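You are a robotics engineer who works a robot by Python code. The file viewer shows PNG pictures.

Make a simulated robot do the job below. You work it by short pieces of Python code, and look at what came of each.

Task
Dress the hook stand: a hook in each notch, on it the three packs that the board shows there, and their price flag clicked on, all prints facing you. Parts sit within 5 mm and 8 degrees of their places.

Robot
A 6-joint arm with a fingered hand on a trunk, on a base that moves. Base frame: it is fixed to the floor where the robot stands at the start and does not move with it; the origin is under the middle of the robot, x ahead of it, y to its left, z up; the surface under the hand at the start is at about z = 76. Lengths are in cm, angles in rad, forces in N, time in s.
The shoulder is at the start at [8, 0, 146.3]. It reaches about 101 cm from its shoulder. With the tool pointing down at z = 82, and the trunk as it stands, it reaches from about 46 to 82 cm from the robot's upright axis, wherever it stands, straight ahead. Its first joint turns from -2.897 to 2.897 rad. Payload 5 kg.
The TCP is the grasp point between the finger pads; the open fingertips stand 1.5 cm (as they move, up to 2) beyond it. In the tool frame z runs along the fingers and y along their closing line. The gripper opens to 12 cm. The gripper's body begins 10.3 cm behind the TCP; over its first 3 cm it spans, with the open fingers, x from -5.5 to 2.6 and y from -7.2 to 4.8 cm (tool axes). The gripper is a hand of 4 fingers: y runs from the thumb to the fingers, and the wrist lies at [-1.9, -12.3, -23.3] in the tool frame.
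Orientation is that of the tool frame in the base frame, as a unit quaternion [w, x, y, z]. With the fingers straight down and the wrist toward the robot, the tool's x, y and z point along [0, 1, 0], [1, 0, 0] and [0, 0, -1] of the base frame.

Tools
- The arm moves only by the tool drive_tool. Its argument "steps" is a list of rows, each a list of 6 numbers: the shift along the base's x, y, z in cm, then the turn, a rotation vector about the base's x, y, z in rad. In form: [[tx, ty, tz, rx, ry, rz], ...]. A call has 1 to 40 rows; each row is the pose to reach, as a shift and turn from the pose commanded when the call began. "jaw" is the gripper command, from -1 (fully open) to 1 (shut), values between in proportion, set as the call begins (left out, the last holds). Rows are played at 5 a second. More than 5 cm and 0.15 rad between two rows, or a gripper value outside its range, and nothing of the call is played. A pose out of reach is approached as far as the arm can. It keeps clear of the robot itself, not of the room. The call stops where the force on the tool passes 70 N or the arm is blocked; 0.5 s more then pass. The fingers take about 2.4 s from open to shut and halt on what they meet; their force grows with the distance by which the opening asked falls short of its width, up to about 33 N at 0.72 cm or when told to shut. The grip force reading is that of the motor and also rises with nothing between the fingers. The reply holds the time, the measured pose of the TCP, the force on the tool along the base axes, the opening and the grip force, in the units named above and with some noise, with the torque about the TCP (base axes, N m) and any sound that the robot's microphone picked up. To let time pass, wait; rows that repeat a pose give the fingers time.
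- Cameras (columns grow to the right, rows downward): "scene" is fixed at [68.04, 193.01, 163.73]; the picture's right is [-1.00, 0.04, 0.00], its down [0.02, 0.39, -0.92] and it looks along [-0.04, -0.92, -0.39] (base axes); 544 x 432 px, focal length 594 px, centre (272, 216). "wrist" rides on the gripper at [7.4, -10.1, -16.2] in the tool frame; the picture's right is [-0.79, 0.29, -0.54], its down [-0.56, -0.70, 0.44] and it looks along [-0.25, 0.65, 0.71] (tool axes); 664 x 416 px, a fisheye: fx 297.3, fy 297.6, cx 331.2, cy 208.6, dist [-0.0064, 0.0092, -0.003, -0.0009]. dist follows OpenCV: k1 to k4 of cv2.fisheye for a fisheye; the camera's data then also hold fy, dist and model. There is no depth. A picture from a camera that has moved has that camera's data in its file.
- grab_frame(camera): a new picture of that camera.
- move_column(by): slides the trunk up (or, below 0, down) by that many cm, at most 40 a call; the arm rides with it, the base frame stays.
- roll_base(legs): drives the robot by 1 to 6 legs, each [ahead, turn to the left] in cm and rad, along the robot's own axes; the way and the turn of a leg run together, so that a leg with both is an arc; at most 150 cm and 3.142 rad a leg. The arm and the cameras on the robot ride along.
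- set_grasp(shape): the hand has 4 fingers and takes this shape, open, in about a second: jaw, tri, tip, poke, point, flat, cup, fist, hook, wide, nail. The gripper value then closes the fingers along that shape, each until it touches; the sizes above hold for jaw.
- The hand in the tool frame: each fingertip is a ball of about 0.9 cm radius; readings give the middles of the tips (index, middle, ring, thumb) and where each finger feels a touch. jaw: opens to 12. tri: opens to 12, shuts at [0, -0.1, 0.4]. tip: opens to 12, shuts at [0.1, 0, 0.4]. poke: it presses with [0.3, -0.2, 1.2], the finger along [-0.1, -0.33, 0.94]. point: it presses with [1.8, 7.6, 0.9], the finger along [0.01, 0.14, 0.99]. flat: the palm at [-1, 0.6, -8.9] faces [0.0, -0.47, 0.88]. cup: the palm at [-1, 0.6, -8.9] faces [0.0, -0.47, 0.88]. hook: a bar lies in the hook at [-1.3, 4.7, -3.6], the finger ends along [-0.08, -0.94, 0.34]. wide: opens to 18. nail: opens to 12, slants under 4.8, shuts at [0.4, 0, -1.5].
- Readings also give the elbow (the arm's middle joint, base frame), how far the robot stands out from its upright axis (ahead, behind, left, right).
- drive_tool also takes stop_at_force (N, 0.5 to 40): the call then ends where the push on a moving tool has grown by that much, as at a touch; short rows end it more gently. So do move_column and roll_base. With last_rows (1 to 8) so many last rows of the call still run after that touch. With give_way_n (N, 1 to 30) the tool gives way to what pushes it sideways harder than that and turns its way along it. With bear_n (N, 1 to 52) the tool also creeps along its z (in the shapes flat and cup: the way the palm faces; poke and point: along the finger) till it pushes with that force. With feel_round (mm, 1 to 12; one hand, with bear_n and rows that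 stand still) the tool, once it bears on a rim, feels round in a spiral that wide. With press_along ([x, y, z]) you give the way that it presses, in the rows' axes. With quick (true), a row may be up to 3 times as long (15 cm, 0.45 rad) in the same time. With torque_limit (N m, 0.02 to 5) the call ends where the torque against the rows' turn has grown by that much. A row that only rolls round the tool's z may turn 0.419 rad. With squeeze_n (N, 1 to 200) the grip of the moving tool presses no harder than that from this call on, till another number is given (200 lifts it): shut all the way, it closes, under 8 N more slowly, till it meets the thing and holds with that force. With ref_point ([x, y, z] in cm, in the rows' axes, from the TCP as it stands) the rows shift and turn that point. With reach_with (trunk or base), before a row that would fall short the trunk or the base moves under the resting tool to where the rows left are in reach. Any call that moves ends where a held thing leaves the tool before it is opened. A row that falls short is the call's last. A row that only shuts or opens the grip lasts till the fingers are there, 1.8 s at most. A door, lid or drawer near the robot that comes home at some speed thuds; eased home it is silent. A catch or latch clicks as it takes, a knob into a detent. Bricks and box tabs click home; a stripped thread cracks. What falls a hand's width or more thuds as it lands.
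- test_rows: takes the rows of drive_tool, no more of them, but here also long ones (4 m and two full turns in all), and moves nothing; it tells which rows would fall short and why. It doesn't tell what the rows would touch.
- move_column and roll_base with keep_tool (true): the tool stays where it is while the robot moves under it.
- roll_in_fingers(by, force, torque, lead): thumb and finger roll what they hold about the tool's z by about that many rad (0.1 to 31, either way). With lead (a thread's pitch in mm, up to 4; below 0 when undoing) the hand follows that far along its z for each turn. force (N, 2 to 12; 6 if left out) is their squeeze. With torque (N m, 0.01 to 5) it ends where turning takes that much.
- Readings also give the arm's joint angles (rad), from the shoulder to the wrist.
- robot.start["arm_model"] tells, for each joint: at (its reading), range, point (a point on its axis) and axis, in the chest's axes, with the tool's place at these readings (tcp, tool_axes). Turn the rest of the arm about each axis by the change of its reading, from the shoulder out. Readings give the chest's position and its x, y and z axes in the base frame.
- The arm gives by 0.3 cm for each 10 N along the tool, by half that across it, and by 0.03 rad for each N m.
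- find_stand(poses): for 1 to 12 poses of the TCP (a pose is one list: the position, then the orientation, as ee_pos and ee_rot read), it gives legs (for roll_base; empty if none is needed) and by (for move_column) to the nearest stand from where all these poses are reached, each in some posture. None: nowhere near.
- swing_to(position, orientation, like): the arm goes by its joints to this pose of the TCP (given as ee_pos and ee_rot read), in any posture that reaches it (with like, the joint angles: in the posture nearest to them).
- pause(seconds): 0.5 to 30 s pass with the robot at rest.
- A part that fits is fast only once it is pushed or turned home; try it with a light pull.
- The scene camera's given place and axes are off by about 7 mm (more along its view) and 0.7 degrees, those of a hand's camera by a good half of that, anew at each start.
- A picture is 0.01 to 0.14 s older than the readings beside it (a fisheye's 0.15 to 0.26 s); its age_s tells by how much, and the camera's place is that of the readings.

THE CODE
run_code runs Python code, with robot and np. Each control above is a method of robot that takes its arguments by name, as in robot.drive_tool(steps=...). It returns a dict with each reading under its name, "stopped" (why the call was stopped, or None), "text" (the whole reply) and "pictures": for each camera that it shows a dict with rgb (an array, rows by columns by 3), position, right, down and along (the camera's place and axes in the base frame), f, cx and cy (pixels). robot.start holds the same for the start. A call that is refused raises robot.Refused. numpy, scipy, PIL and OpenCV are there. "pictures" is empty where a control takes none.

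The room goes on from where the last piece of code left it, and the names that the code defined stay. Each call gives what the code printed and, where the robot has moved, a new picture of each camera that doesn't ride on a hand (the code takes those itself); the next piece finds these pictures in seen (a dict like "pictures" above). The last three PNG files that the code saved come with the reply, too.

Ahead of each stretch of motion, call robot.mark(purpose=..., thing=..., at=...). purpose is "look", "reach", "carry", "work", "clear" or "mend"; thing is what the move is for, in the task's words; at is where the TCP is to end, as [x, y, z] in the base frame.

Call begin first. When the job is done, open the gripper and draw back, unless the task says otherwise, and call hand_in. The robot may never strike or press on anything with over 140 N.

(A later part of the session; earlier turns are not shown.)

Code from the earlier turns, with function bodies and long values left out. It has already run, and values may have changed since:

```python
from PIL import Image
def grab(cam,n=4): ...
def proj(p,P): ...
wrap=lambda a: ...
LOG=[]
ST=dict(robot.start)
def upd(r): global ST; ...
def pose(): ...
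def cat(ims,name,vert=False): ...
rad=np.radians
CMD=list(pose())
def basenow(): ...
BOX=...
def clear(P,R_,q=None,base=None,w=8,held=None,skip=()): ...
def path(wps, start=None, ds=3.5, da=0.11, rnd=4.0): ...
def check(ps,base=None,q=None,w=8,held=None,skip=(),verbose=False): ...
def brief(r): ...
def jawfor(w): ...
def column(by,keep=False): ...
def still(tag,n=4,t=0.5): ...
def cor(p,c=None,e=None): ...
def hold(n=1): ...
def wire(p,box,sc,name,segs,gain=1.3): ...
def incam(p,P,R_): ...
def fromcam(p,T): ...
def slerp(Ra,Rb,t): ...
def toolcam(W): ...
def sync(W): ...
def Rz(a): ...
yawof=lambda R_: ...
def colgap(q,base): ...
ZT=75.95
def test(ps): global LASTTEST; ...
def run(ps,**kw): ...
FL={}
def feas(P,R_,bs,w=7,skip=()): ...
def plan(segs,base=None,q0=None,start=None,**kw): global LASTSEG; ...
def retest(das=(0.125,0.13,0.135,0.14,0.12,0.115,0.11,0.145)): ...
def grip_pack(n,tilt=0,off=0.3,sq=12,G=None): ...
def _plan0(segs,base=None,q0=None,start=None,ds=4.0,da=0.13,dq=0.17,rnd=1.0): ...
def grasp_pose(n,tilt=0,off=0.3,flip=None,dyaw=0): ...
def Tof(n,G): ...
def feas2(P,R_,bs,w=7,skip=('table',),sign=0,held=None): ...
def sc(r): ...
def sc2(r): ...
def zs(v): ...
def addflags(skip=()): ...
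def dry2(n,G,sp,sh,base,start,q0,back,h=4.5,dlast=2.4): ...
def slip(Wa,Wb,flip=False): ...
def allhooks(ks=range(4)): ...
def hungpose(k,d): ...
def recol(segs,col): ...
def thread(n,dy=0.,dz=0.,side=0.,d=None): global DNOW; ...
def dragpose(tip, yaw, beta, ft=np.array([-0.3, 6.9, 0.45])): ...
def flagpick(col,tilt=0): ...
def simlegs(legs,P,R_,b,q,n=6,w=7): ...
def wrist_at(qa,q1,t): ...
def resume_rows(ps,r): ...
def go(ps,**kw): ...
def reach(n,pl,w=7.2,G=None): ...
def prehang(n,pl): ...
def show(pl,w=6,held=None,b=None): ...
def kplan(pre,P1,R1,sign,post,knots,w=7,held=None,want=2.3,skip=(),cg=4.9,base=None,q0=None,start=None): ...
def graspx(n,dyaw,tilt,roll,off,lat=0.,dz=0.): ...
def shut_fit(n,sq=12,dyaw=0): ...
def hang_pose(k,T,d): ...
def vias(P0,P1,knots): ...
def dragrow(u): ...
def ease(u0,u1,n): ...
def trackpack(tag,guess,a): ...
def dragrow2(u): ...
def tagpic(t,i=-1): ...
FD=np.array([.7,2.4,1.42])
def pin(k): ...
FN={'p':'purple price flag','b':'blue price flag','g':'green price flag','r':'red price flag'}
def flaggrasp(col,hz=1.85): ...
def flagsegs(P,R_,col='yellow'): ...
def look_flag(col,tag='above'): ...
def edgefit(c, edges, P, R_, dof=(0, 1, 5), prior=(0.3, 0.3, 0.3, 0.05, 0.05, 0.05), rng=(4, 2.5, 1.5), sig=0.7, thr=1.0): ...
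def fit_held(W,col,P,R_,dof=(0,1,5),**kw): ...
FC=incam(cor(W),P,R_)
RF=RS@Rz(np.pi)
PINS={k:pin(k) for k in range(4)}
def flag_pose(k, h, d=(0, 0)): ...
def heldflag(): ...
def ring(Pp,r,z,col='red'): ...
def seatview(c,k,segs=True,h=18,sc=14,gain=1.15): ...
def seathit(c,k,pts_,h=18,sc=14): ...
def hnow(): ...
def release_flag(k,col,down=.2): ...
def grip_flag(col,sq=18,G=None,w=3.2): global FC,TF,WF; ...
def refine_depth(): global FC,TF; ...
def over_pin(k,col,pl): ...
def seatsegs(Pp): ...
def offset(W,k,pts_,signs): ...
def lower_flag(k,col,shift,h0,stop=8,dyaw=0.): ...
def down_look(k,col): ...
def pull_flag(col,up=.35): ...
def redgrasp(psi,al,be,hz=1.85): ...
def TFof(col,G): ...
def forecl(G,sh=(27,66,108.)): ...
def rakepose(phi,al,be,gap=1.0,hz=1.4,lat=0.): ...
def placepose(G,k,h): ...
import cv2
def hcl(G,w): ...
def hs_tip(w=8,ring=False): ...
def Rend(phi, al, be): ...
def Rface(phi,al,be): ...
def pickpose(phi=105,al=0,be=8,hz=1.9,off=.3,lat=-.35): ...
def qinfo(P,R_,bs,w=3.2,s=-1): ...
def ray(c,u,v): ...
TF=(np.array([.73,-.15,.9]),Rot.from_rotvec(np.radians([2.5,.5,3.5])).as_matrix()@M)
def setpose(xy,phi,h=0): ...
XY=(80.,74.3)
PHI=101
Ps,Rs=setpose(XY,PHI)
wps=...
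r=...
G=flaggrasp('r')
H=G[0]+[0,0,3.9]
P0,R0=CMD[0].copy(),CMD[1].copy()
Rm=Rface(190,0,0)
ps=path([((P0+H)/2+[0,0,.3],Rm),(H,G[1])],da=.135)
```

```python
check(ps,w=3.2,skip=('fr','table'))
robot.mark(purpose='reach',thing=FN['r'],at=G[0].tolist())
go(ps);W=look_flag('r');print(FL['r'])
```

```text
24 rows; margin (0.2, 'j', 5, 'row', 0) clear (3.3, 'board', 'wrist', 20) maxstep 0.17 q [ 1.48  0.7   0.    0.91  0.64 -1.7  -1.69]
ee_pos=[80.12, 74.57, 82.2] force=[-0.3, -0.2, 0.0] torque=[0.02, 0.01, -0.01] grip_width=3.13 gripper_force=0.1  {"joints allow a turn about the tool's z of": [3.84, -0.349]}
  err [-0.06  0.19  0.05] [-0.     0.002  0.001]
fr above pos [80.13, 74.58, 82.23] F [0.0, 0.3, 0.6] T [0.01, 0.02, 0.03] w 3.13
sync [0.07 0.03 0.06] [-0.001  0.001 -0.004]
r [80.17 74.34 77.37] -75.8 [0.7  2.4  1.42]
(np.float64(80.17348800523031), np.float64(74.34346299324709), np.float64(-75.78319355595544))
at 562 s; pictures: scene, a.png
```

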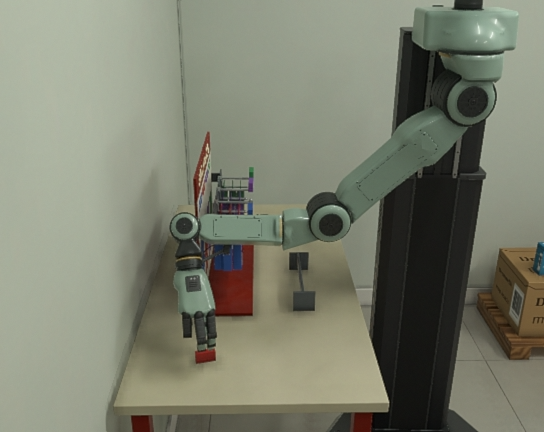

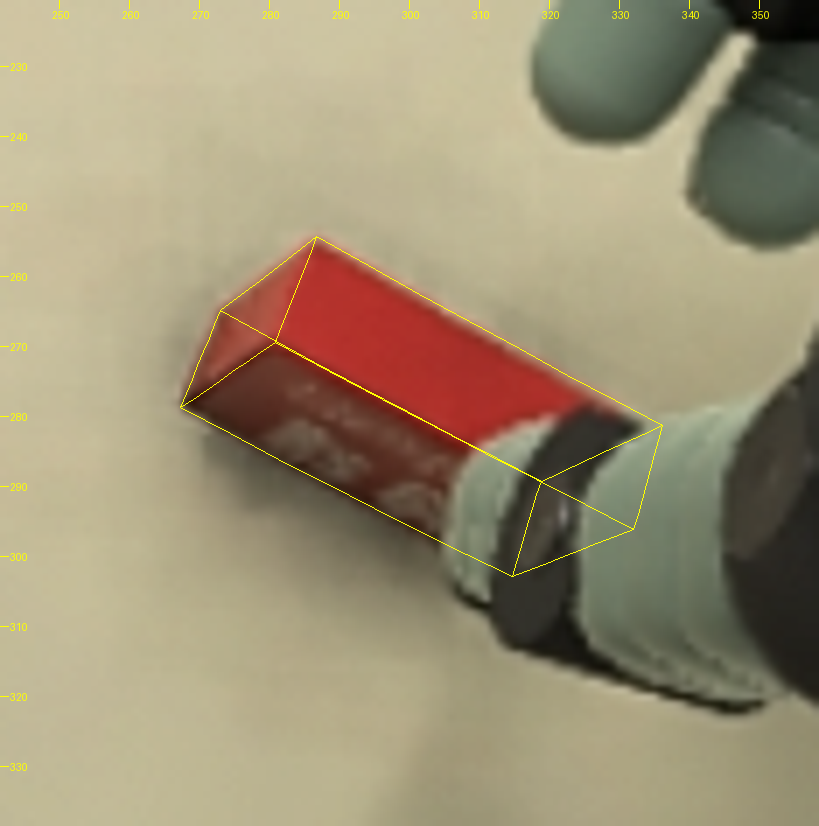

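```python
FL['r']=(FL['r'][0],FL['r'][1],-77.5);addflags(['r'])
ok=grip_flag('r');print(ok)
if ok: refine_depth()
```

```text
ee_pos=[79.95, 74.33, 78.32] force=[0.5, 0.5, 0.1] torque=[-0.01, 0.0, 0.0] grip_width=3.13 gripper_force=0.1  {"joints allow a turn about the tool's z of": [3.665, -0.175]}
  err [-0.21 -0.09  0.07] [0.001 0.006 0.   ]
ee_pos=[79.98, 74.32, 78.3] force=[0.1, -0.1, 0.4] torque=[-0.01, 0.0, 0.01] grip_width=1.02 gripper_force=18.0  {'mean force': [-0.04, 0.04, 0.22], 'touch': [[1.2, 0.73, 0.32], [-1.11, 0.77, 0.41], None, [0.03, -0.68, 0.27]], "joints allow a turn about the tool's z of": [3.665, -0.175]}
  err [-0.18 -0.1   0.05] [-0.001  0.006  0.   ]
fr shut pos [79.98, 74.32, 78.3] F [0.3, -0.6, 0.3] T [0.03, 0.0, -0.01] w 1.01
sync [-0.17  0.05 -0.08] [-0.001  0.006  0.001]
[[1.13, 0.62, 0.46], [-1.13, 0.69, 0.36], None, [0.0, -0.78, 0.33]]
  edgefit n 101 / 102 rms 0.41 dx [-0.178  0.186 -0.01 ]
  flag [80.   74.53 77.37] in tool [-0.03  0.06  0.8 ] [ 0.  -0.3  0.6]
True
in tool [-0.06  0.1   0.86]
at 566 s; pictures: scene, a.png
```

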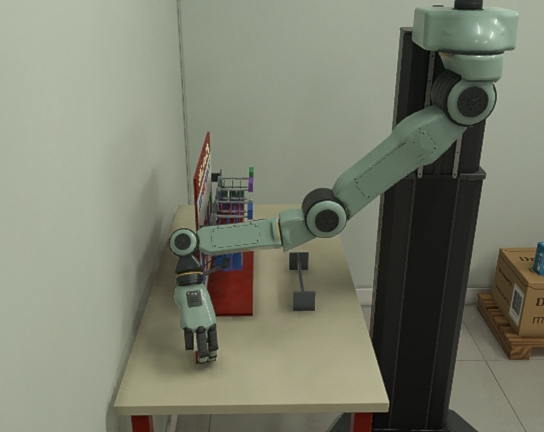

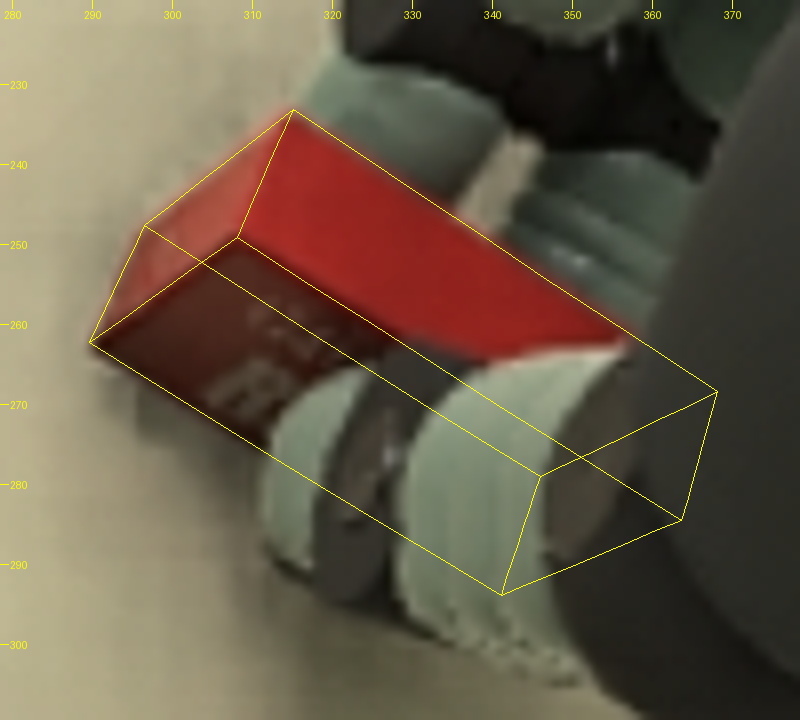

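```python
b=basenow();F1=flag_pose(1,2.9);F0=flag_pose(1,0);P0,R0=CMD[0].copy(),CMD[1].copy()
for z in (144,146,148,150,153): print(z,qinfo(*F1,b[:3]+(z,)),'|',qinfo(*F0,b[:3]+(z,)))
dz=10.;b2=b[:3]+(b[3]+dz,);st=(P0+[0,0,dz],R0)
print([clear(P0+[0,0,d],R0,np.array(ST['joint angles']),b[:3]+(b[3]+d,),1.4,heldflag(),('table',))[0] for d in (0,5,10)])
pl=kplan([],F1[0]+[-1.,3.,1.8],F1[1],-1,[('L',*F1)],[(0.35,[73,68,99]),(0.7,[68,54,109])],1.4,heldflag(),cg=4.6,base=b2,start=st)
show(pl,1.4,heldflag(),b2)
```

```text
144 [ 2.14  0.38  2.04  0.39 -1.86 -0.42] m 0.15 col 3.8 | [ 2.14  0.33  2.01  0.38 -1.78 -0.45] m 0.22 col 3.4
146 [ 2.14  0.35  2.02  0.38 -1.81 -0.44] m 0.20 col 3.5 | [ 2.14  0.3   1.99  0.37 -1.73 -0.47] m 0.27 col 3.2
148 [ 2.14  0.32  2.    0.38 -1.76 -0.46] m 0.25 col 3.3 | [ 2.14  0.28  1.96  0.37 -1.68 -0.49] m 0.32 col 3.2
150 [ 2.14  0.29  1.97  0.37 -1.71 -0.48] m 0.30 col 3.2 | [ 2.14  0.25  1.93  0.37 -1.63 -0.51] m 0.38 col 3.3
153 [ 2.14  0.25  1.93  0.37 -1.63 -0.51] m 0.38 col 3.3 | [ 2.14  0.22  1.88  0.37 -1.55 -0.54] m 0.45 col 3.6
[(4.3, 'board', 'wrist'), (4.3, 'board', 'wrist'), (4.3, 'board', 'wrist')]
no IK on the way [79.028 73.943 86.993] 0.0196078431372549
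Traceback (most recent call last):
  File "code221", line 6, in <module>
    show(pl,1.4,heldflag(),b2)
    ~~~~^^^^^^^^^^^^^^^^^^^^^^
  File "code126", line 4, in show
    for i,((p_,r_),q) in enumerate(zip(*pl)): print(i,p_.round(1),q[JI].round(2),'%.1f'%colgap(q,b),clear(p_,r_,q,b,w,held)[0])
                                   ~~~^^^^^
TypeError: zip() argument after * must be an iterable, not NoneType
at 566 s; pictures: none, as the robot has not moved
```

```python
back=13.;hd=np.array([np.cos(b[2]),np.sin(b[2]),0]);Pm=F1[0]+hd*back+[-1.,0,3.0]
print(Pm,qinfo(Pm,F1[1],b2));b3=(b2[0]-hd[0]*back,b2[1]-hd[1]*back,b2[2],b2[3]);print(qinfo(*F1,b3),'|',qinfo(*F0,b3))
P0,R0=st;Rm=slerp(R0,F1[1],.55)
ps=path([(np.array([72.,69,99]),slerp(R0,F1[1],.45)),(np.array([68.5,60,108.5]),slerp(R0,F1[1],.85)),(Pm,F1[1])],start=st,da=.125)
check(ps,base=b2,w=1.4,held=heldflag(),verbose=True)
```

```text
[ 68.823  50.411 110.333] [ 1.86  0.27  2.24  0.23 -1.89 -0.21] m 0.12 col 7.3
[ 1.85  0.23  2.18  0.22 -1.79 -0.23] m 0.22 col 7.2 | [ 1.85  0.18  2.14  0.21 -1.7  -0.25] m 0.31 col 7.2
0 [79.4 74.  89. ] [ 1.49  0.67  0.    0.87  0.64 -1.63 -1.7 ] (3.5, 'board', 'wrist')
1 [78.1 73.2 90.7] [ 1.51  0.57  0.    1.1   0.65 -1.67 -1.54] (2.4, 'board', 'wrist')
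2 [76.9 72.4 92.4] [ 1.53  0.49  0.    1.28  0.65 -1.69 -1.39] (2.4, 'board', 'wrist')
3 [75.7 71.5 94. ] [ 1.55  0.42  0.    1.44  0.64 -1.71 -1.25] (4.0, 'board', 'wrist')
4 [74.4 70.7 95.7] [ 1.56  0.36  0.    1.58  0.62 -1.71 -1.12] (6.4, 'board', 'wrist')
5 [73.2 69.8 97.4] [ 1.57  0.31  0.    1.71  0.6  -1.72 -0.99] (9.1, 'board', 'cuff')
6 [72.2 68.7 99.1] [ 1.59  0.27  0.    1.82  0.57 -1.73 -0.87] (10.5, 'board', 'cuff')
7 [ 71.4  67.3 100.7] [ 1.61  0.24  0.    1.92  0.53 -1.74 -0.76] (10.6, 'board', 'palm')
8 [ 70.8  65.8 102.4] [ 1.63  0.23  0.    2.    0.48 -1.75 -0.65] (10.1, 'board', 'palm')
9 [ 70.1  64.2 104. ] [ 1.65  0.21  0.    2.08  0.44 -1.77 -0.55] (9.1, 'board', 'palm')
10 [ 69.5  62.7 105.7] [ 1.66  0.21  0.    2.15  0.38 -1.8  -0.45] (8.2, 'board', 'palm')
11 [ 69.   60.9 107.3] [ 1.68  0.21  0.    2.21  0.33 -1.83 -0.36] (7.9, 'board', 'ring')
12 [ 68.7  58.5 108.5] [ 1.72  0.22  0.    2.24  0.29 -1.86 -0.29] (6.3, 'flag0', 'held')
13 [ 68.7  55.5 109.4] [ 1.77  0.23  0.    2.26  0.26 -1.87 -0.25] (3.9, 'flag0', 'held')
14 [ 68.8  52.1 110. ] [ 1.83  0.25  0.    2.25  0.24 -1.88 -0.23] (2.6, 'flag0', 'held')
15 [ 68.8  50.4 110.3] [ 1.86  0.27  0.    2.24  0.23 -1.89 -0.21] (2.9, 'flag0', 'held')
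16 rows; margin (0.12, 'j', 5, 'row', 14) clear (2.4, 'board', 'wrist', 1) maxstep 0.23 q [ 1.86  0.27  0.    2.24  0.23 -1.89 -0.21]
at 566 s; pictures: none, as the robot has not moved
```

```python
robot.mark(purpose='carry',thing=FN['r'],at=flag_pose(1,0)[0].tolist())
column(10.);P0,R0=CMD[0].copy(),CMD[1].copy();print(P0,pose()[0])
ps=path([(np.array([74.,73.6,96]),slerp(R0,F1[1],.33)),(np.array([68.7,62,108.]),slerp(R0,F1[1],.8)),(Pm,F1[1])],da=.125)
q=check(ps,w=1.4,held=heldflag());print(min(clear(p,r_,None,None,1.4,heldflag(),('flag0',))[0] for p,r_ in ps));test(ps)
if LASTTEST and q is not None:
    go(ps);W=still('red flag above row',4);Image.fromarray(W['rgb']).save('a.png')
```

```text
ee_pos=[80.12, 74.43, 88.11] force=[-0.4, -0.3, -0.7] torque=[-0.04, 0.01, 0.02] grip_width=1.01 gripper_force=18.1  {'touch': [[1.17, 0.58, 0.39], [-1.11, 0.68, 0.39], None, [-0.03, -0.75, 0.27]]}
  chest [20.7, 53.22, 146.83]
[79.984 74.47  88.166] [80.12 74.43 88.11]
16 rows; margin (0.12, 'j', 5, 'row', 15) clear (2.6, 'flag0', 'held', 14) maxstep 0.23 q [ 1.85  0.26  0.    2.24  0.23 -1.89 -0.21]
(3.3, 'board', 'wrist')
test: ok
ee_pos=[69.09, 50.57, 110.3] force=[0.1, -0.1, 0.0] torque=[0.01, 0.01, 0.01] grip_width=1.01 gripper_force=18.3  {'touch': [[0.9, 0.73, 0.46], [-1.18, 0.62, 0.44], None, [-0.04, -0.7, 0.29]], "joints allow a turn about the tool's z of": [0.873, -0.524]}
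  err [ 0.27  0.16 -0.03] [-0.002  0.004  0.004]
red flag above row pos [69.08, 50.62, 110.29] F [0.3, -1.0, -0.1] T [0.0, -0.03, -0.01] w 1.01
at 572 s; pictures: scene, a.png
```

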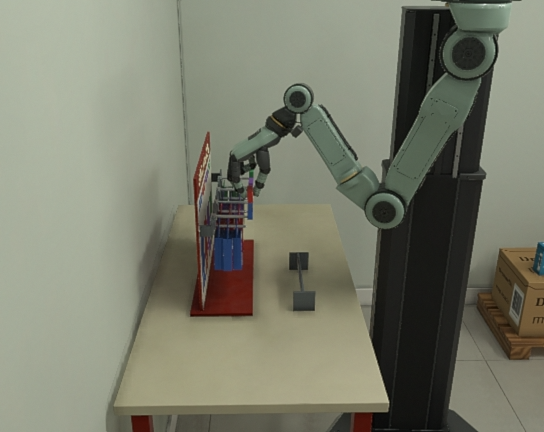

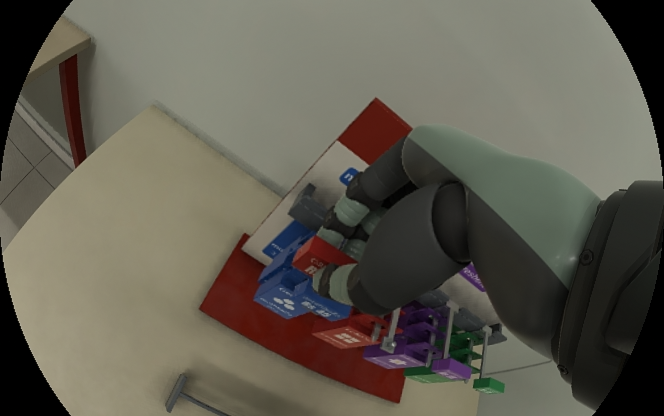

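```python
r=upd(robot.roll_base(legs=[[-12.,0]]));brief(r);CMD[:]=pose();print(basenow())
W=still('after back',3);sync(W)
F1=flag_pose(1,2.9);ps=path([F1],ds=1.6);q=check(ps,w=1.4,held=heldflag(),verbose=True);print(colgap(q,basenow()))
W=over_pin(1,'r',(ps,))
c=cor(W);uv=proj(c,np.array([PINS[1]]))[0].astype(int)
im=c['rgb'][uv[1]-18:uv[1]+18,uv[0]-18:uv[0]+18].astype(float)
Image.fromarray(cv2.resize(np.clip((im-25)/(140-25)*255,0,255).astype(np.uint8),None,fx=28,fy=28,interpolation=cv2.INTER_CUBIC)).save('b.png')
```

```text
ee_pos=[68.14, 38.63, 110.4] force=[0.4, 0.5, -0.2] torque=[-0.08, -0.03, 0.0] grip_width=1.01 gripper_force=17.7  {'touch': [[0.97, 0.71, 0.51], [-1.28, 0.62, 0.31], None, [-0.03, -0.7, 0.24]]}
(19.95, 41.3, np.float64(1.5050463791249715), 146.67)
after back pos [68.17, 38.47, 110.27] F [0.8, 0.5, -1.0] T [-0.01, -0.02, 0.01] w 1.01
sync [ 0.19 -0.12 -0.09] [-0.    -0.     0.001]
0 [ 68.4  38.3 109.8] [ 1.85  0.26  0.    2.23  0.22 -1.87 -0.22] (4.3, 'arm2', 'held')
1 [ 68.6  38.  108.8] [ 1.86  0.25  0.    2.21  0.22 -1.84 -0.23] (3.3, 'arm2', 'held')
2 [ 68.8  37.6 107.8] [ 1.86  0.24  0.    2.19  0.23 -1.81 -0.24] (2.3, 'arm2', 'held')
3 [ 68.9  37.4 107.3] [ 1.87  0.23  0.    2.18  0.23 -1.79 -0.24] (1.8, 'arm2', 'held')
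4 rows; margin (0.14, 'j', 5, 'row', 0) clear (1.8, 'arm2', 'held', 3) maxstep 0.03 q [ 1.87  0.23  0.    2.18  0.23 -1.79 -0.24]
6.983047301163376
ee_pos=[68.75, 37.31, 107.44] force=[0.3, -1.1, 0.0] torque=[0.01, 0.02, 0.03] grip_width=1.02 gripper_force=18.0  {'touch': [[1.05, 0.52, 0.38], [-1.18, 0.72, 0.41], None, [-0.12, -0.79, 0.33]], "joints allow a turn about the tool's z of": [1.222, -0.698]}
  err [-0.2  -0.13  0.11] [ 0.003 -0.003  0.   ]
fr over pos [68.76, 37.31, 107.46] F [0.5, 1.0, -0.6] T [-0.04, -0.02, -0.02] w 1.01
sync2 [-0.05 -0.12  0.1 ]
  edgefit n 94 / 102 rms 0.27 dx [-0.036 -0.046  0.077]
  flag [ 69.07  37.17 106.58] in tool [-0.1   0.06  0.86] [ 0.  -0.3 -3.8]
as gripped [ 69.1   37.22 106.58] pin [ 69.05  37.39 102.15] cam-ee [ 0.24 -0.04 -0.01]
at 576 s; pictures: scene, a.png, b.png
```

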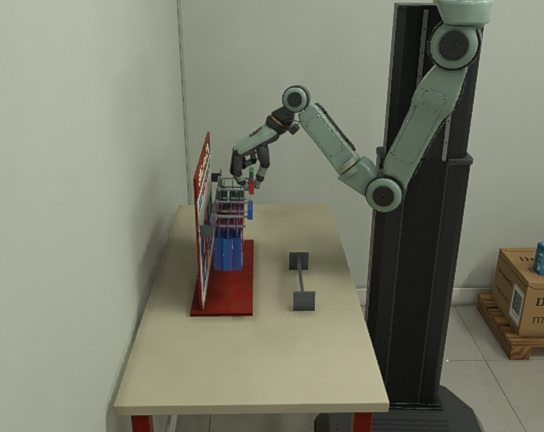

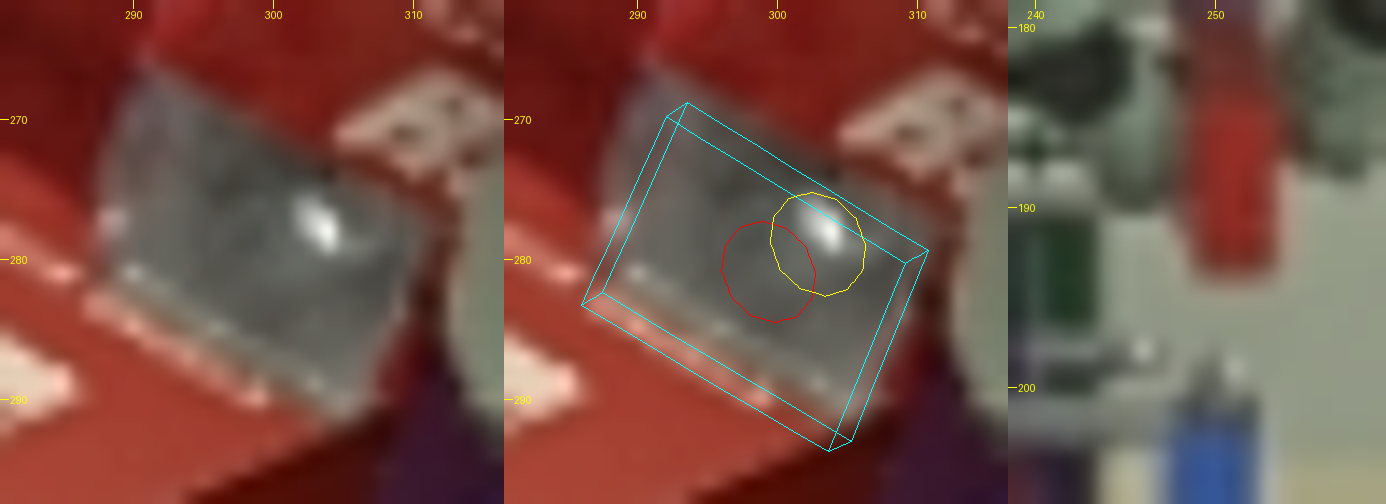

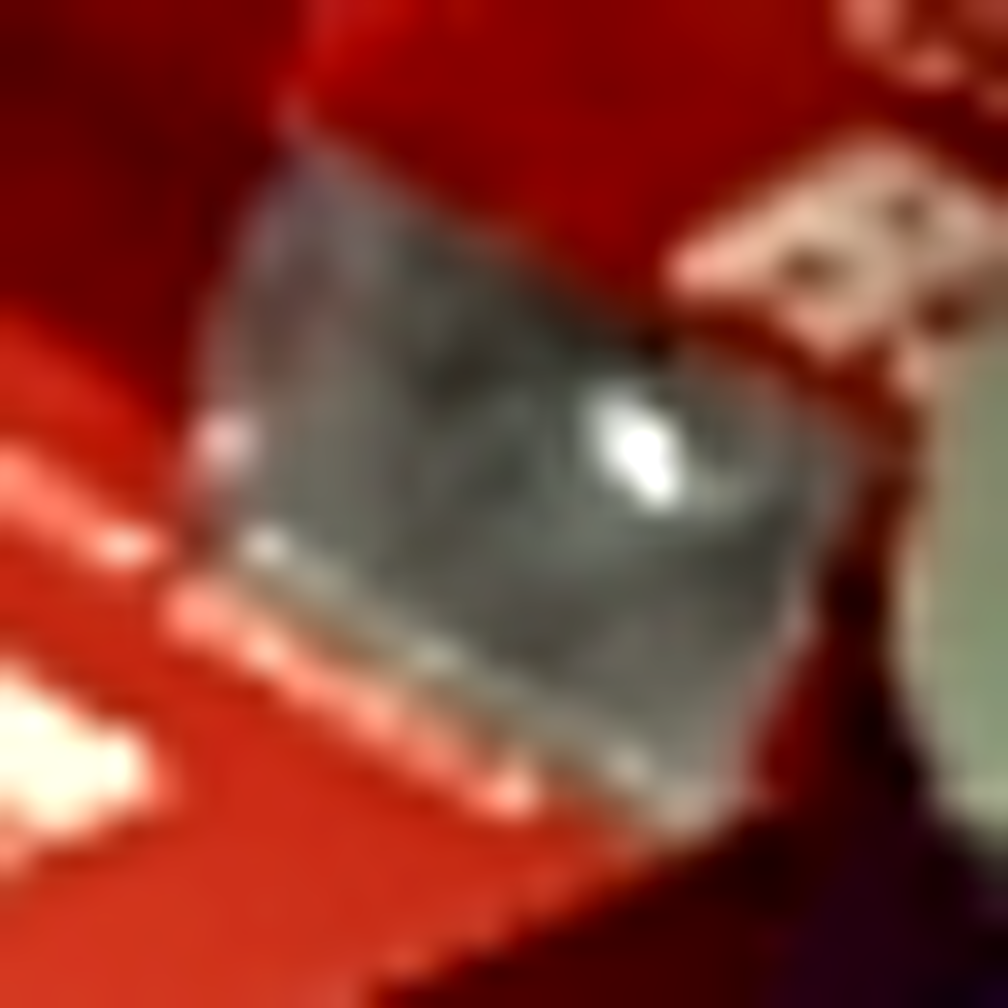

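```python
c=cor(W);Pf,Rf=fit_held(W,'r',*fromcam(c,FC),(0,1,5));FC=incam(c,Pf,Rf);Pt,Rt=toolcam(W);TF=(Rt.T@(Pf-Pt),Rt.T@Rf);print(yawof(Rf))
o,h0=offset(W,1,[(365,398),(136,262)],[(-1,-1,0),(-1,1,0)])
dyaw=wrap(rad(179.6-yawof(Rf)));print('dyaw',dyaw)
E0=np.array(W['P']).copy();P0,R0=CMD[0].copy(),CMD[1].copy();R1=Rz(dyaw)@R0;s=np.r_[o,0]+R0@TF[0]-R1@TF[0];Et=E0+s;print('ee target',Et.round(2))
robot.mark(purpose='work',thing=FN['r'],at=(P0+s-[0,0,h0]).tolist())
r=run([(P0+s*.7+[0,0,-.7],slerp(R0,R1,.7)),(P0+s+[0,0,1.35-h0],R1)])
W7=still('red low',10);print('ee off',(W7['P']-Et).round(2));c=cor(W7);Pf2,Rf2=fit_held(W7,'r',*fromcam(c,FC),(0,1,5));print(yawof(Rf2))
i1=seatview(c,1,False,gain=1.4);i2=seatview(c,1,True,gain=1.4);S=cor(grab('scene',12));uv=proj(S,np.array([PINS[1]]))[0].astype(int)
wire(S,(uv[0]-10,uv[1]-22,uv[0]+11,uv[1]+6),18,'a.png',[],gain=1.2);cat([i1,i2,Image.open('a.png').convert('RGB')],'a.png')
```

```text
edgefit n 94 / 102 rms 0.27 dx [-0.036 -0.046  0.077]
  flag [ 69.07  37.17 106.58] in tool [-0.1   0.06  0.86] [ 0.  -0.3 -3.8]
-176.05402035795674
[[0.29, 0.21], [0.29, 0.08]]
shift [0.29 0.14] h0 3.02 pin [ 69.36  37.32 102.14]
dyaw -0.07585165397830096
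ee target [ 69.06  37.46 107.46]
ee_pos=[69.08, 37.39, 105.61] force=[0.7, -0.3, -0.2] torque=[0.01, -0.01, 0.02] grip_width=1.01 gripper_force=18.1  {'touch': [[1.09, 0.66, 0.38], [-1.28, 0.68, 0.38], None, [0.02, -0.76, 0.33]], "joints allow a turn about the tool's z of": [1.222, -0.873]}
  err [-0.11 -0.08 -0.15] [ 0.002 -0.     0.001]
red low pos [69.1, 37.38, 105.6] F [-0.8, 0.3, 0.5] T [0.04, 0.01, 0.01] w 1.01
ee off [ 0.04 -0.08 -1.86]
  edgefit n 89 / 102 rms 0.31 dx [-0.008  0.009 -0.009]
  flag [ 69.17  37.27 104.56] in tool [-0.1   0.05  0.86] [ 0.  -0.3 -3.3]
179.11302108133438
at 577 s; pictures: scene, a.png
```

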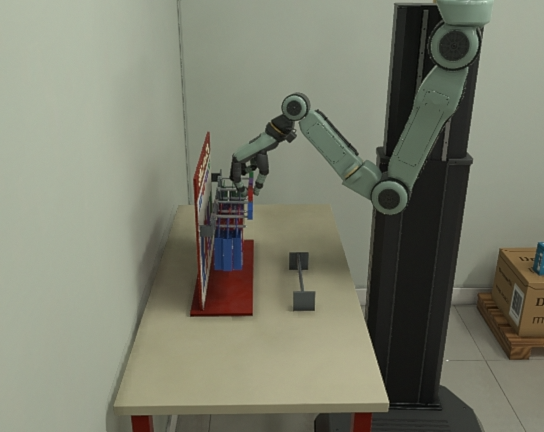

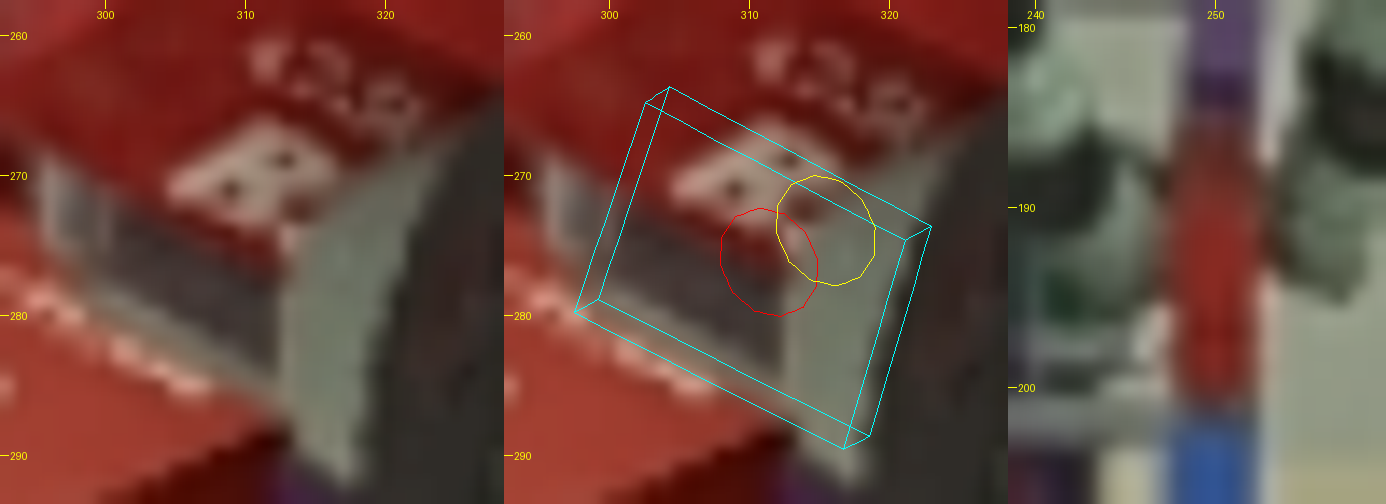

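```python
o2,h1=offset(W7,1,[(103,268)],[(-1,1,0)])
P0,R0=CMD[0].copy(),CMD[1].copy();s=np.array([0.,np.clip((o2[1]+.08)/2,0,.15),0]);h=hnow();print('h',h,s)
ps=[(P0+s+[0,0,v-1.35],R0) for v in (1.15,.95,.75,.5,.28,.08,-.1,-.2)]
r=run(ps,stop_at_force=7.5);print(r['stopped'],r.get('heard'),hnow())
Wd=down_look(1,'r')
```

```text
[[0.11, 0.11]]
shift [0.11 0.11] h0 1.08 pin [ 69.28  37.36 102.06]
h 1.1674205652190466 [0.    0.093 0.   ]
ee_pos=[68.91, 37.4, 104.27] force=[-1.5, -0.8, 3.4] torque=[-0.04, -0.02, 0.03] grip_width=0.99 gripper_force=18.1  {'touch': [[1.06, 0.59, 0.45], [-1.23, 0.63, 0.44], None, [0.04, -0.8, 0.31]], "joints allow a turn about the tool's z of": [1.222, -1.047], 'heard': 'snap'}
  err [-0.28 -0.16  0.06] [ 0.002 -0.003  0.001]
None snap -0.16263593467071757
fr down pos [68.91, 37.4, 104.26] F [-2.2, -0.8, 3.2] T [0.01, -0.04, -0.01] w 0.98
[-1.06, -0.37, 3.32] h -0.17
  edgefit n 87 / 102 rms 0.35 dx [-0.044  0.059 -0.025]
  flag [ 69.17  37.54 103.34] in tool [-0.05  0.01  0.86] [ 0.  -0.3 -2.4]
  yaw 178.3
at 580 s; pictures: scene, a.png
```

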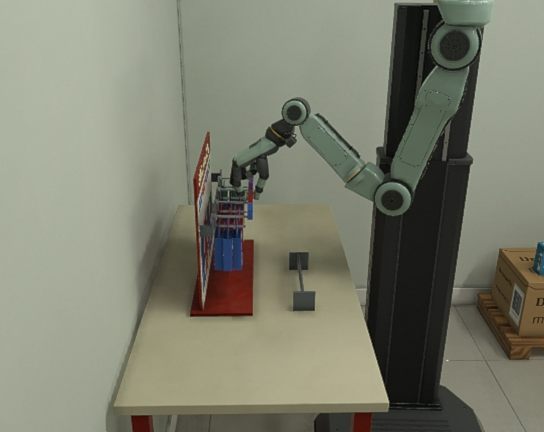

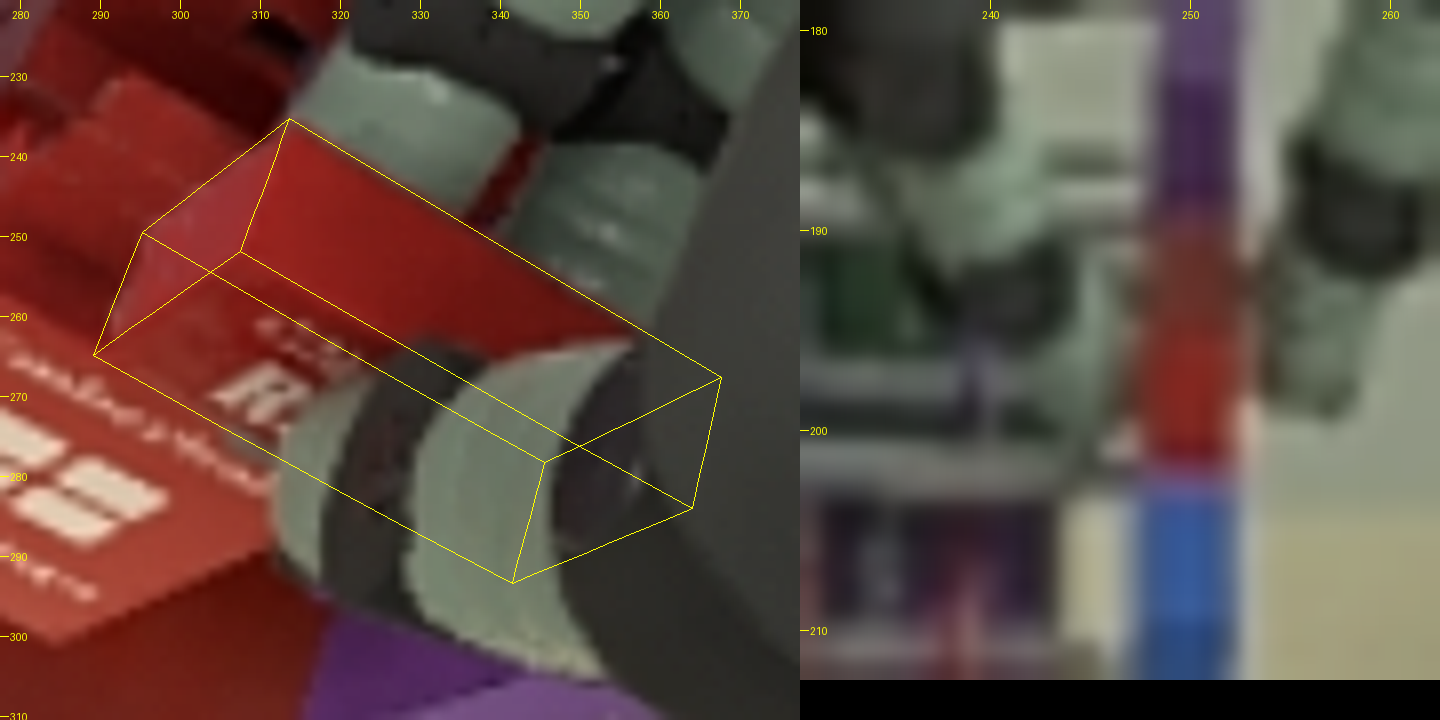

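```python
fz=pull_flag('r',.55)
if fz<-.7:
    U=release_flag(1,'r');print(U)
```

```text
ee_pos=[69.19, 37.49, 104.66] force=[0.9, -0.6, -0.8] torque=[-0.01, 0.0, 0.01] grip_width=0.98 gripper_force=18.3  {'mean force': [1.0, 0.33, -1.24], 'touch': [[1.14, 0.54, 0.38], [-1.26, 0.6, 0.41], None, [0.02, -0.84, 0.35]], "joints allow a turn about the tool's z of": [1.222, -1.047]}
  err [ 0.03 -0.06 -0.1 ] [0.002 0.003 0.002]
pull [1.0, 0.33, -1.24] None h 0.23
ee_pos=[69.21, 37.53, 104.56] force=[-0.1, 1.1, -1.6] torque=[0.03, -0.02, 0.03] grip_width=1.18 gripper_force=0.1  {'touch': [[1.14, 0.56, 0.51], [-1.14, 0.69, 0.5], None, [-0.04, -0.77, 0.37]], "joints allow a turn about the tool's z of": [1.222, -1.047]}
  err [ 0.05 -0.02  0.  ] [0.002 0.003 0.002]
ee_pos=[69.17, 37.54, 104.61] force=[0.2, 0.9, -0.3] torque=[0.02, -0.01, 0.02] grip_width=3.31 gripper_force=0.1  {'mean force': [0.04, -0.2, -0.38], "joints allow a turn about the tool's z of": [1.222, -1.047]}
  err [ 0.01 -0.01  0.05] [0.002 0.003 0.002]
[ 69.161  37.55  108.359]
at 582 s; pictures: scene
```

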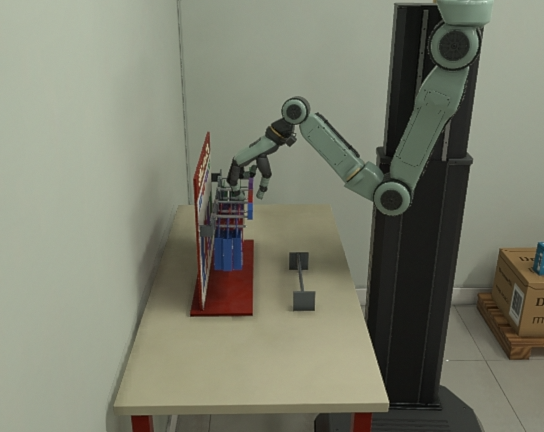

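```python
b=basenow();R0=CMD[1].copy()
for P in ([57,33,110],[55,31,108],[57,30,106],[54,28,106],[56,28,110]):
    for be in (0,12,25):
        R_=Rface(180,0,be);P=np.array(P,float);print(P,be,qinfo(P,R_,b),clear(P,R_,None,None,12)[0])
```

```text
[ 57.  33. 110.] 0 [ 2.14  0.12  2.45  0.4  -1.99 -0.36] m 0.02 col 5.3 (5.5, 'flag1', 'tip')
[ 57.  33. 110.] 12 [ 2.24 -0.03  2.5   0.54 -1.74 -0.44] m 0.06 col 8.4 (6.6, 'flag1', 'tip')
[ 57.  33. 110.] 25 [ 2.36 -0.19  2.49  0.73 -1.45 -0.6 ] m 0.07 col 12.8 (8.1, 'flag1', 'tip')
[ 55.  31. 108.] 0 [ 2.23  0.07  2.43  0.45 -1.95 -0.45] m 0.06 col 6.0 (6.0, 'flag2', 'tip')
[ 55.  31. 108.] 12 [ 2.35 -0.07  2.47  0.61 -1.71 -0.54] m 0.10 col 9.4 (6.7, 'flag2', 'tip')
[ 55.  31. 108.] 25 [ 2.48 -0.22  2.45  0.82 -1.46 -0.72] m 0.12 col 14.0 (7.8, 'flag2', 'tip')
[ 57.  30. 106.] 0 [ 2.22  0.07  2.34  0.42 -1.87 -0.47] m 0.14 col 6.0 (3.5, 'flag2', 'tip')
[ 57.  30. 106.] 12 [ 2.32 -0.06  2.38  0.58 -1.64 -0.56] m 0.18 col 9.1 (3.9, 'flag2', 'tip')
[ 57.  30. 106.] 25 [ 2.43 -0.2   2.36  0.8  -1.39 -0.74] m 0.21 col 13.1 (5.0, 'flag2', 'tip')
[ 54.  28. 106.] 0 [ 2.33  0.05  2.37  0.49 -1.9  -0.54] m 0.10 col 5.9 (6.5, 'flag2', 'fing')
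[ 54.  28. 106.] 12 [ 2.45 -0.07  2.39  0.66 -1.69 -0.64] m 0.17 col 9.3 (6.8, 'flag2', 'tip')
[ 54.  28. 106.] 25 [ 2.57 -0.19  2.36  0.89 -1.48 -0.82] m 0.21 col 13.4 (7.7, 'flag2', 'tip')
[ 56.  28. 110.] 0 [ 2.28  0.17  2.38  0.48 -2.01 -0.45] m 0.00 col 3.1 (6.1, 'flag2', 'tip')
[ 56.  28. 110.] 12 [ 2.39  0.04  2.42  0.64 -1.78 -0.52] m 0.14 col 6.1 (7.2, 'flag2', 'tip')
[ 56.  28. 110.] 25 [ 2.51 -0.11  2.41  0.84 -1.54 -0.67] m 0.15 col 10.4 (8.6, 'flag2', 'tip')
at 582 s; pictures: none, as the robot has not moved
```

```python
Pe=np.array([54,32.5,108.5]);Re=Rface(180,0,18)
ps=path([(U+[0,0,1.0],R0),(np.array([63,36,109.6]),slerp(R0,Re,.45)),(Pe,Re)],ds=2.6,rnd=1.2)
q=check(ps,w=8,verbose=True);test(ps)
robot.mark(purpose='clear',thing=FN['r'],at=Pe.tolist())
if LASTTEST:
    go(ps,jaw=-1)
    WE=still('final',8);Image.fromarray(WE['rgb']).resize((1328,832),Image.BICUBIC).save('a.png')
    S=cor(grab('scene',10));wire(S,(180,120,290,325),5,'b.png',[],gain=1.15)
```

```text
0 [ 69.2  37.6 105.7] [ 1.84  0.2   0.    2.16  0.16 -1.73 -0.18] (1.2, 'arm2', 'tip')
1 [ 69.2  37.6 108. ] [ 1.84  0.24  0.    2.19  0.17 -1.79 -0.17] (3.5, 'arm2', 'tip')
2 [ 68.2  37.3 109.4] [ 1.86  0.23  0.    2.24  0.19 -1.82 -0.18] (4.2, 'flag1', 'tip')
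3 [ 65.9  36.7 109.5] [ 1.91  0.16  0.    2.32  0.24 -1.79 -0.21] (3.6, 'flag1', 'tip')
4 [ 63.7  36.2 109.6] [ 1.98  0.09  0.    2.39  0.3  -1.75 -0.26] (3.8, 'flag1', 'tip')
5 [ 61.5  35.4 109.4] [ 2.05  0.03  0.    2.44  0.37 -1.71 -0.31] (4.2, 'flag1', 'tip')
6 [ 59.4  34.6 109.2] [ 2.14 -0.04  0.    2.47  0.45 -1.67 -0.38] (5.3, 'flag1', 'tip')
7 [ 57.2  33.8 108.9] [ 2.23 -0.1   0.    2.5   0.54 -1.63 -0.46] (6.9, 'flag1', 'tip')
8 [ 55.1  32.9 108.6] [ 2.34 -0.15  0.    2.51  0.64 -1.61 -0.55] (8.8, 'flag1', 'tip')
9 [ 54.   32.5 108.5] [ 2.4  -0.18  0.    2.52  0.69 -1.6  -0.6 ] (9.7, 'flag2', 'tip')
10 rows; margin (0.05, 'j', 3, 'row', 9) clear (1.2, 'arm2', 'tip', 0) maxstep 0.11 q [ 2.4  -0.18  0.    2.52  0.69 -1.6  -0.6 ]
test: would fall short: row 9, 10 (row 9: the arm would meet the robot's body; short by 2.0 cm and 0.035 rad; no clear posture reaches the last pose from here; it does with the base -45.0 cm ahead and 0.0 to the left; it does with the tool turned by [0.0, 0.262, 0.0] rad about the base axes; with reach_with the robot looks for a place from which the rows are in reach)
fingertips at the last pose, as now bent (base frame): [[56.4, 33.7, 108.8], [56.5, 31.4, 108.8], [51.1, 29.2, 114.6], [51.6, 32.5, 107
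at 582 s; pictures: scene
```

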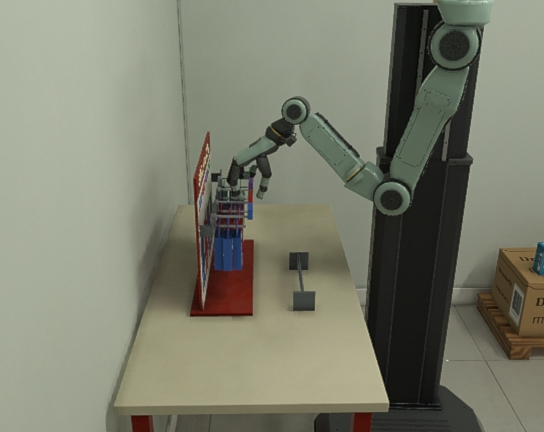

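```python
for Pe,be in [((55,36.5,109),12),((56,37,109),10),((57,37.5,109.5),8)]:
    Pe=np.array(Pe,float);Re=Rface(180,0,be)
    ps=path([(U+[0,0,1.0],R0),(np.array([63,37.3,109.6]),slerp(R0,Re,.45)),(Pe,Re)],ds=2.6,rnd=1.2)
    q=check(ps[2:],w=10);test(ps)
    if LASTTEST: break
robot.mark(purpose='clear',thing=FN['r'],at=Pe.tolist())
if LASTTEST:
    go(ps,jaw=-1)
    WE=still('final',8);Image.fromarray(WE['rgb']).resize((1328,832),Image.BICUBIC).save('a.png')
    S=cor(grab('scene',10));wire(S,(180,120,290,325),5,'b.png',[],gain=1.15)
```

```text
7 rows; margin (-0.01, 'j', 3, 'row', 6) clear (3.7, 'flag1', 'tip', 1) maxstep 0.13 q [ 2.19 -0.15  0.    2.58  0.5  -1.69 -0.43]
test: would fall short: row 9 (row 9: joint 3 at its end (1 is at the shoulder); short by 0.9 cm and 0.017 rad; the last pose is in reach with the trunk moved by 5.0 cm; with reach_with the robot looks for a place from which the rows are in reach)
fingertips at the last pose, as now bent (base frame): [[57.5, 37.7, 109.1], [57.5, 35.4, 109.1], [52.8, 33.2, 115.3], [52.5, 36.5, 108.1]]
6 rows; margin (0.0, 'j', 3, 'row', 5) clear (3.6, 'flag1', 'tip', 1) maxstep 0.14 q [ 2.13 -0.11  0.    2.56  0.45 -1.72 -0.38]
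test: ok
ee_pos=[55.87, 36.85, 108.97] force=[0.2, -0.9, 0.3] torque=[-0.03, -0.02, -0.03] grip_width=11.9 gripper_force=0.1  {"joints allow a turn about the tool's z of": [0.0, -0.349]}
  err [-0.13 -0.15 -0.03] [0.001 0.    0.004]
final pos [55.88, 36.86, 108.96] F [-0.2, 0.1, -0.6] T [0.01, 0.05, -0.01] w 11.9
at 585 s; pictures: scene, a.png, b.png
```

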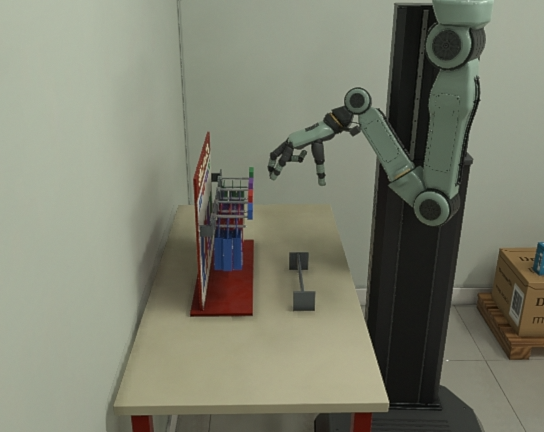

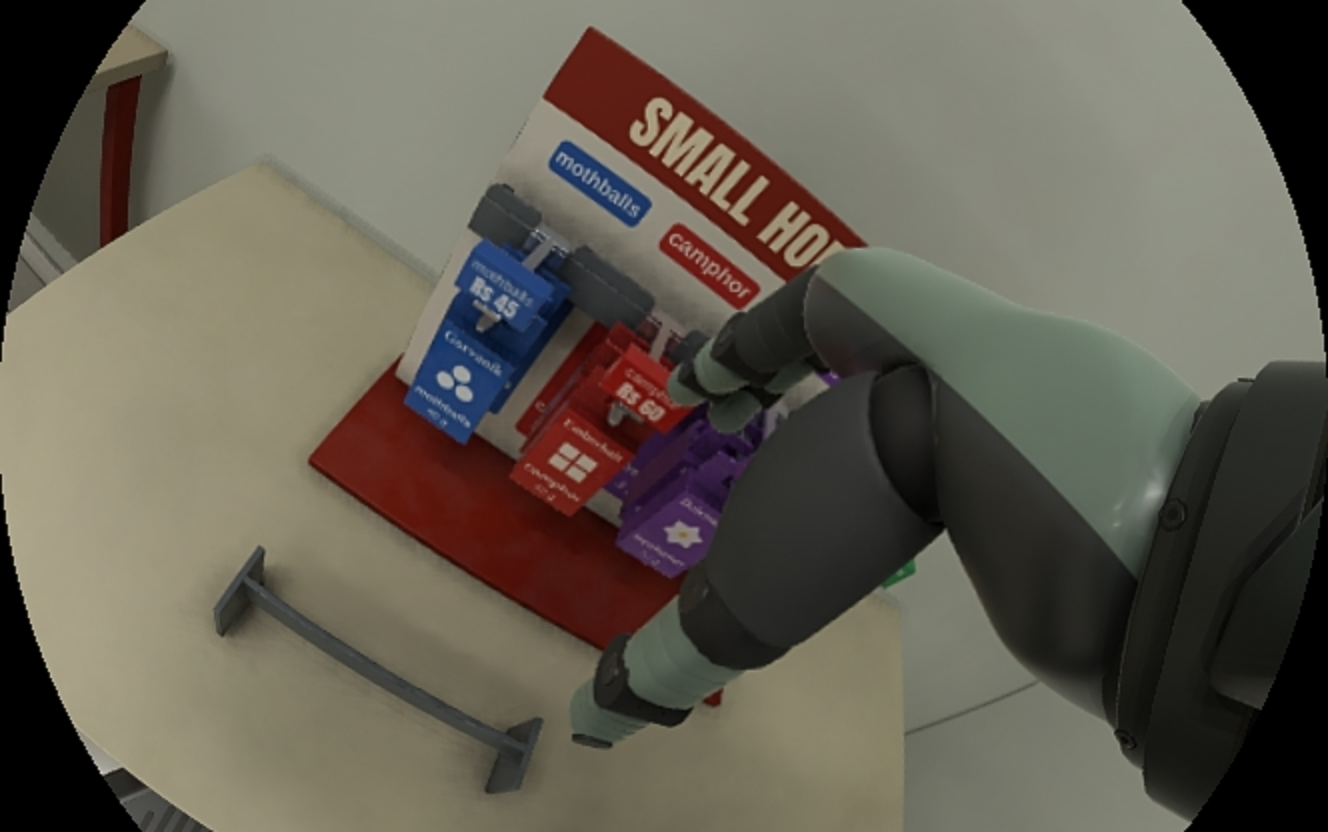

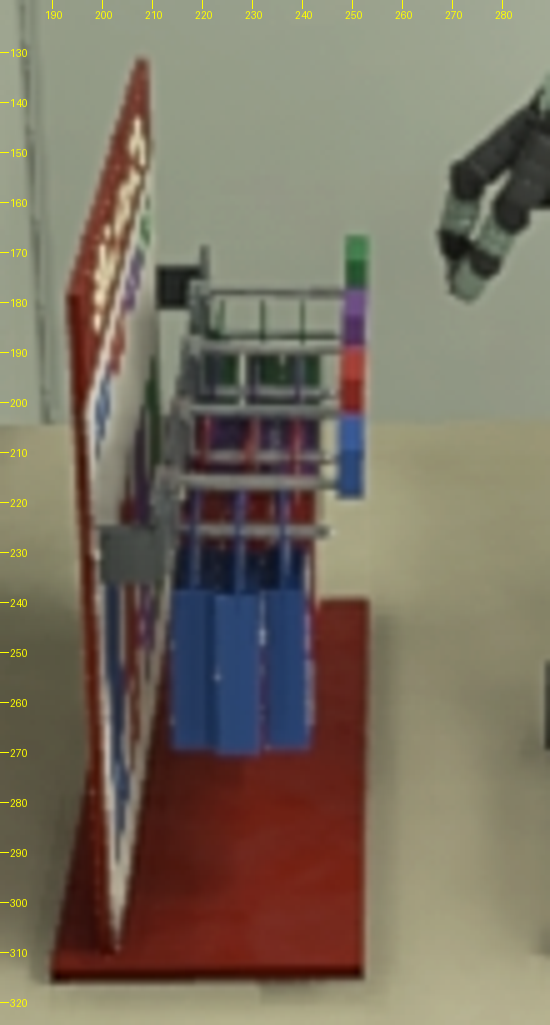

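```python
segs=[]
for k in range(4): segs+=flagsegs(PINS[k]+[0,0,FD[2]],RF)
S=cor(grab('scene',14));wire(S,(205,160,265,232),12,'b.png',[],gain=1.15);i1=Image.open('b.png').convert('RGB');wire(S,(205,160,265,232),12,'b.png',segs,gain=1.15);cat([i1,Image.open('b.png').convert('RGB')],'b.png')
wire(cor(WE),(195,85,365,265),5,'a.png',segs,gain=1.4)
print(type(LOG),[ (t.get('tag') if isinstance(t,dict) else t[0] if isinstance(t,tuple) else t) for t in list(LOG)[-22:]])
```

```text
<class 'list'> ['fb down', 'fg above', 'fg shut', 'fg over', 'fg down', 'fg down', 'after green flag', 'stand C', 'red flag pre', 'red flag above', 'red flag shut', 'red flag over set', 'red flag set', 'red flag released', 'fr above', 'fr shut', 'red flag above row', 'after back', 'fr over', 'red low', 'fr down', 'final']
at 585 s; pictures: b.png, a.png
```

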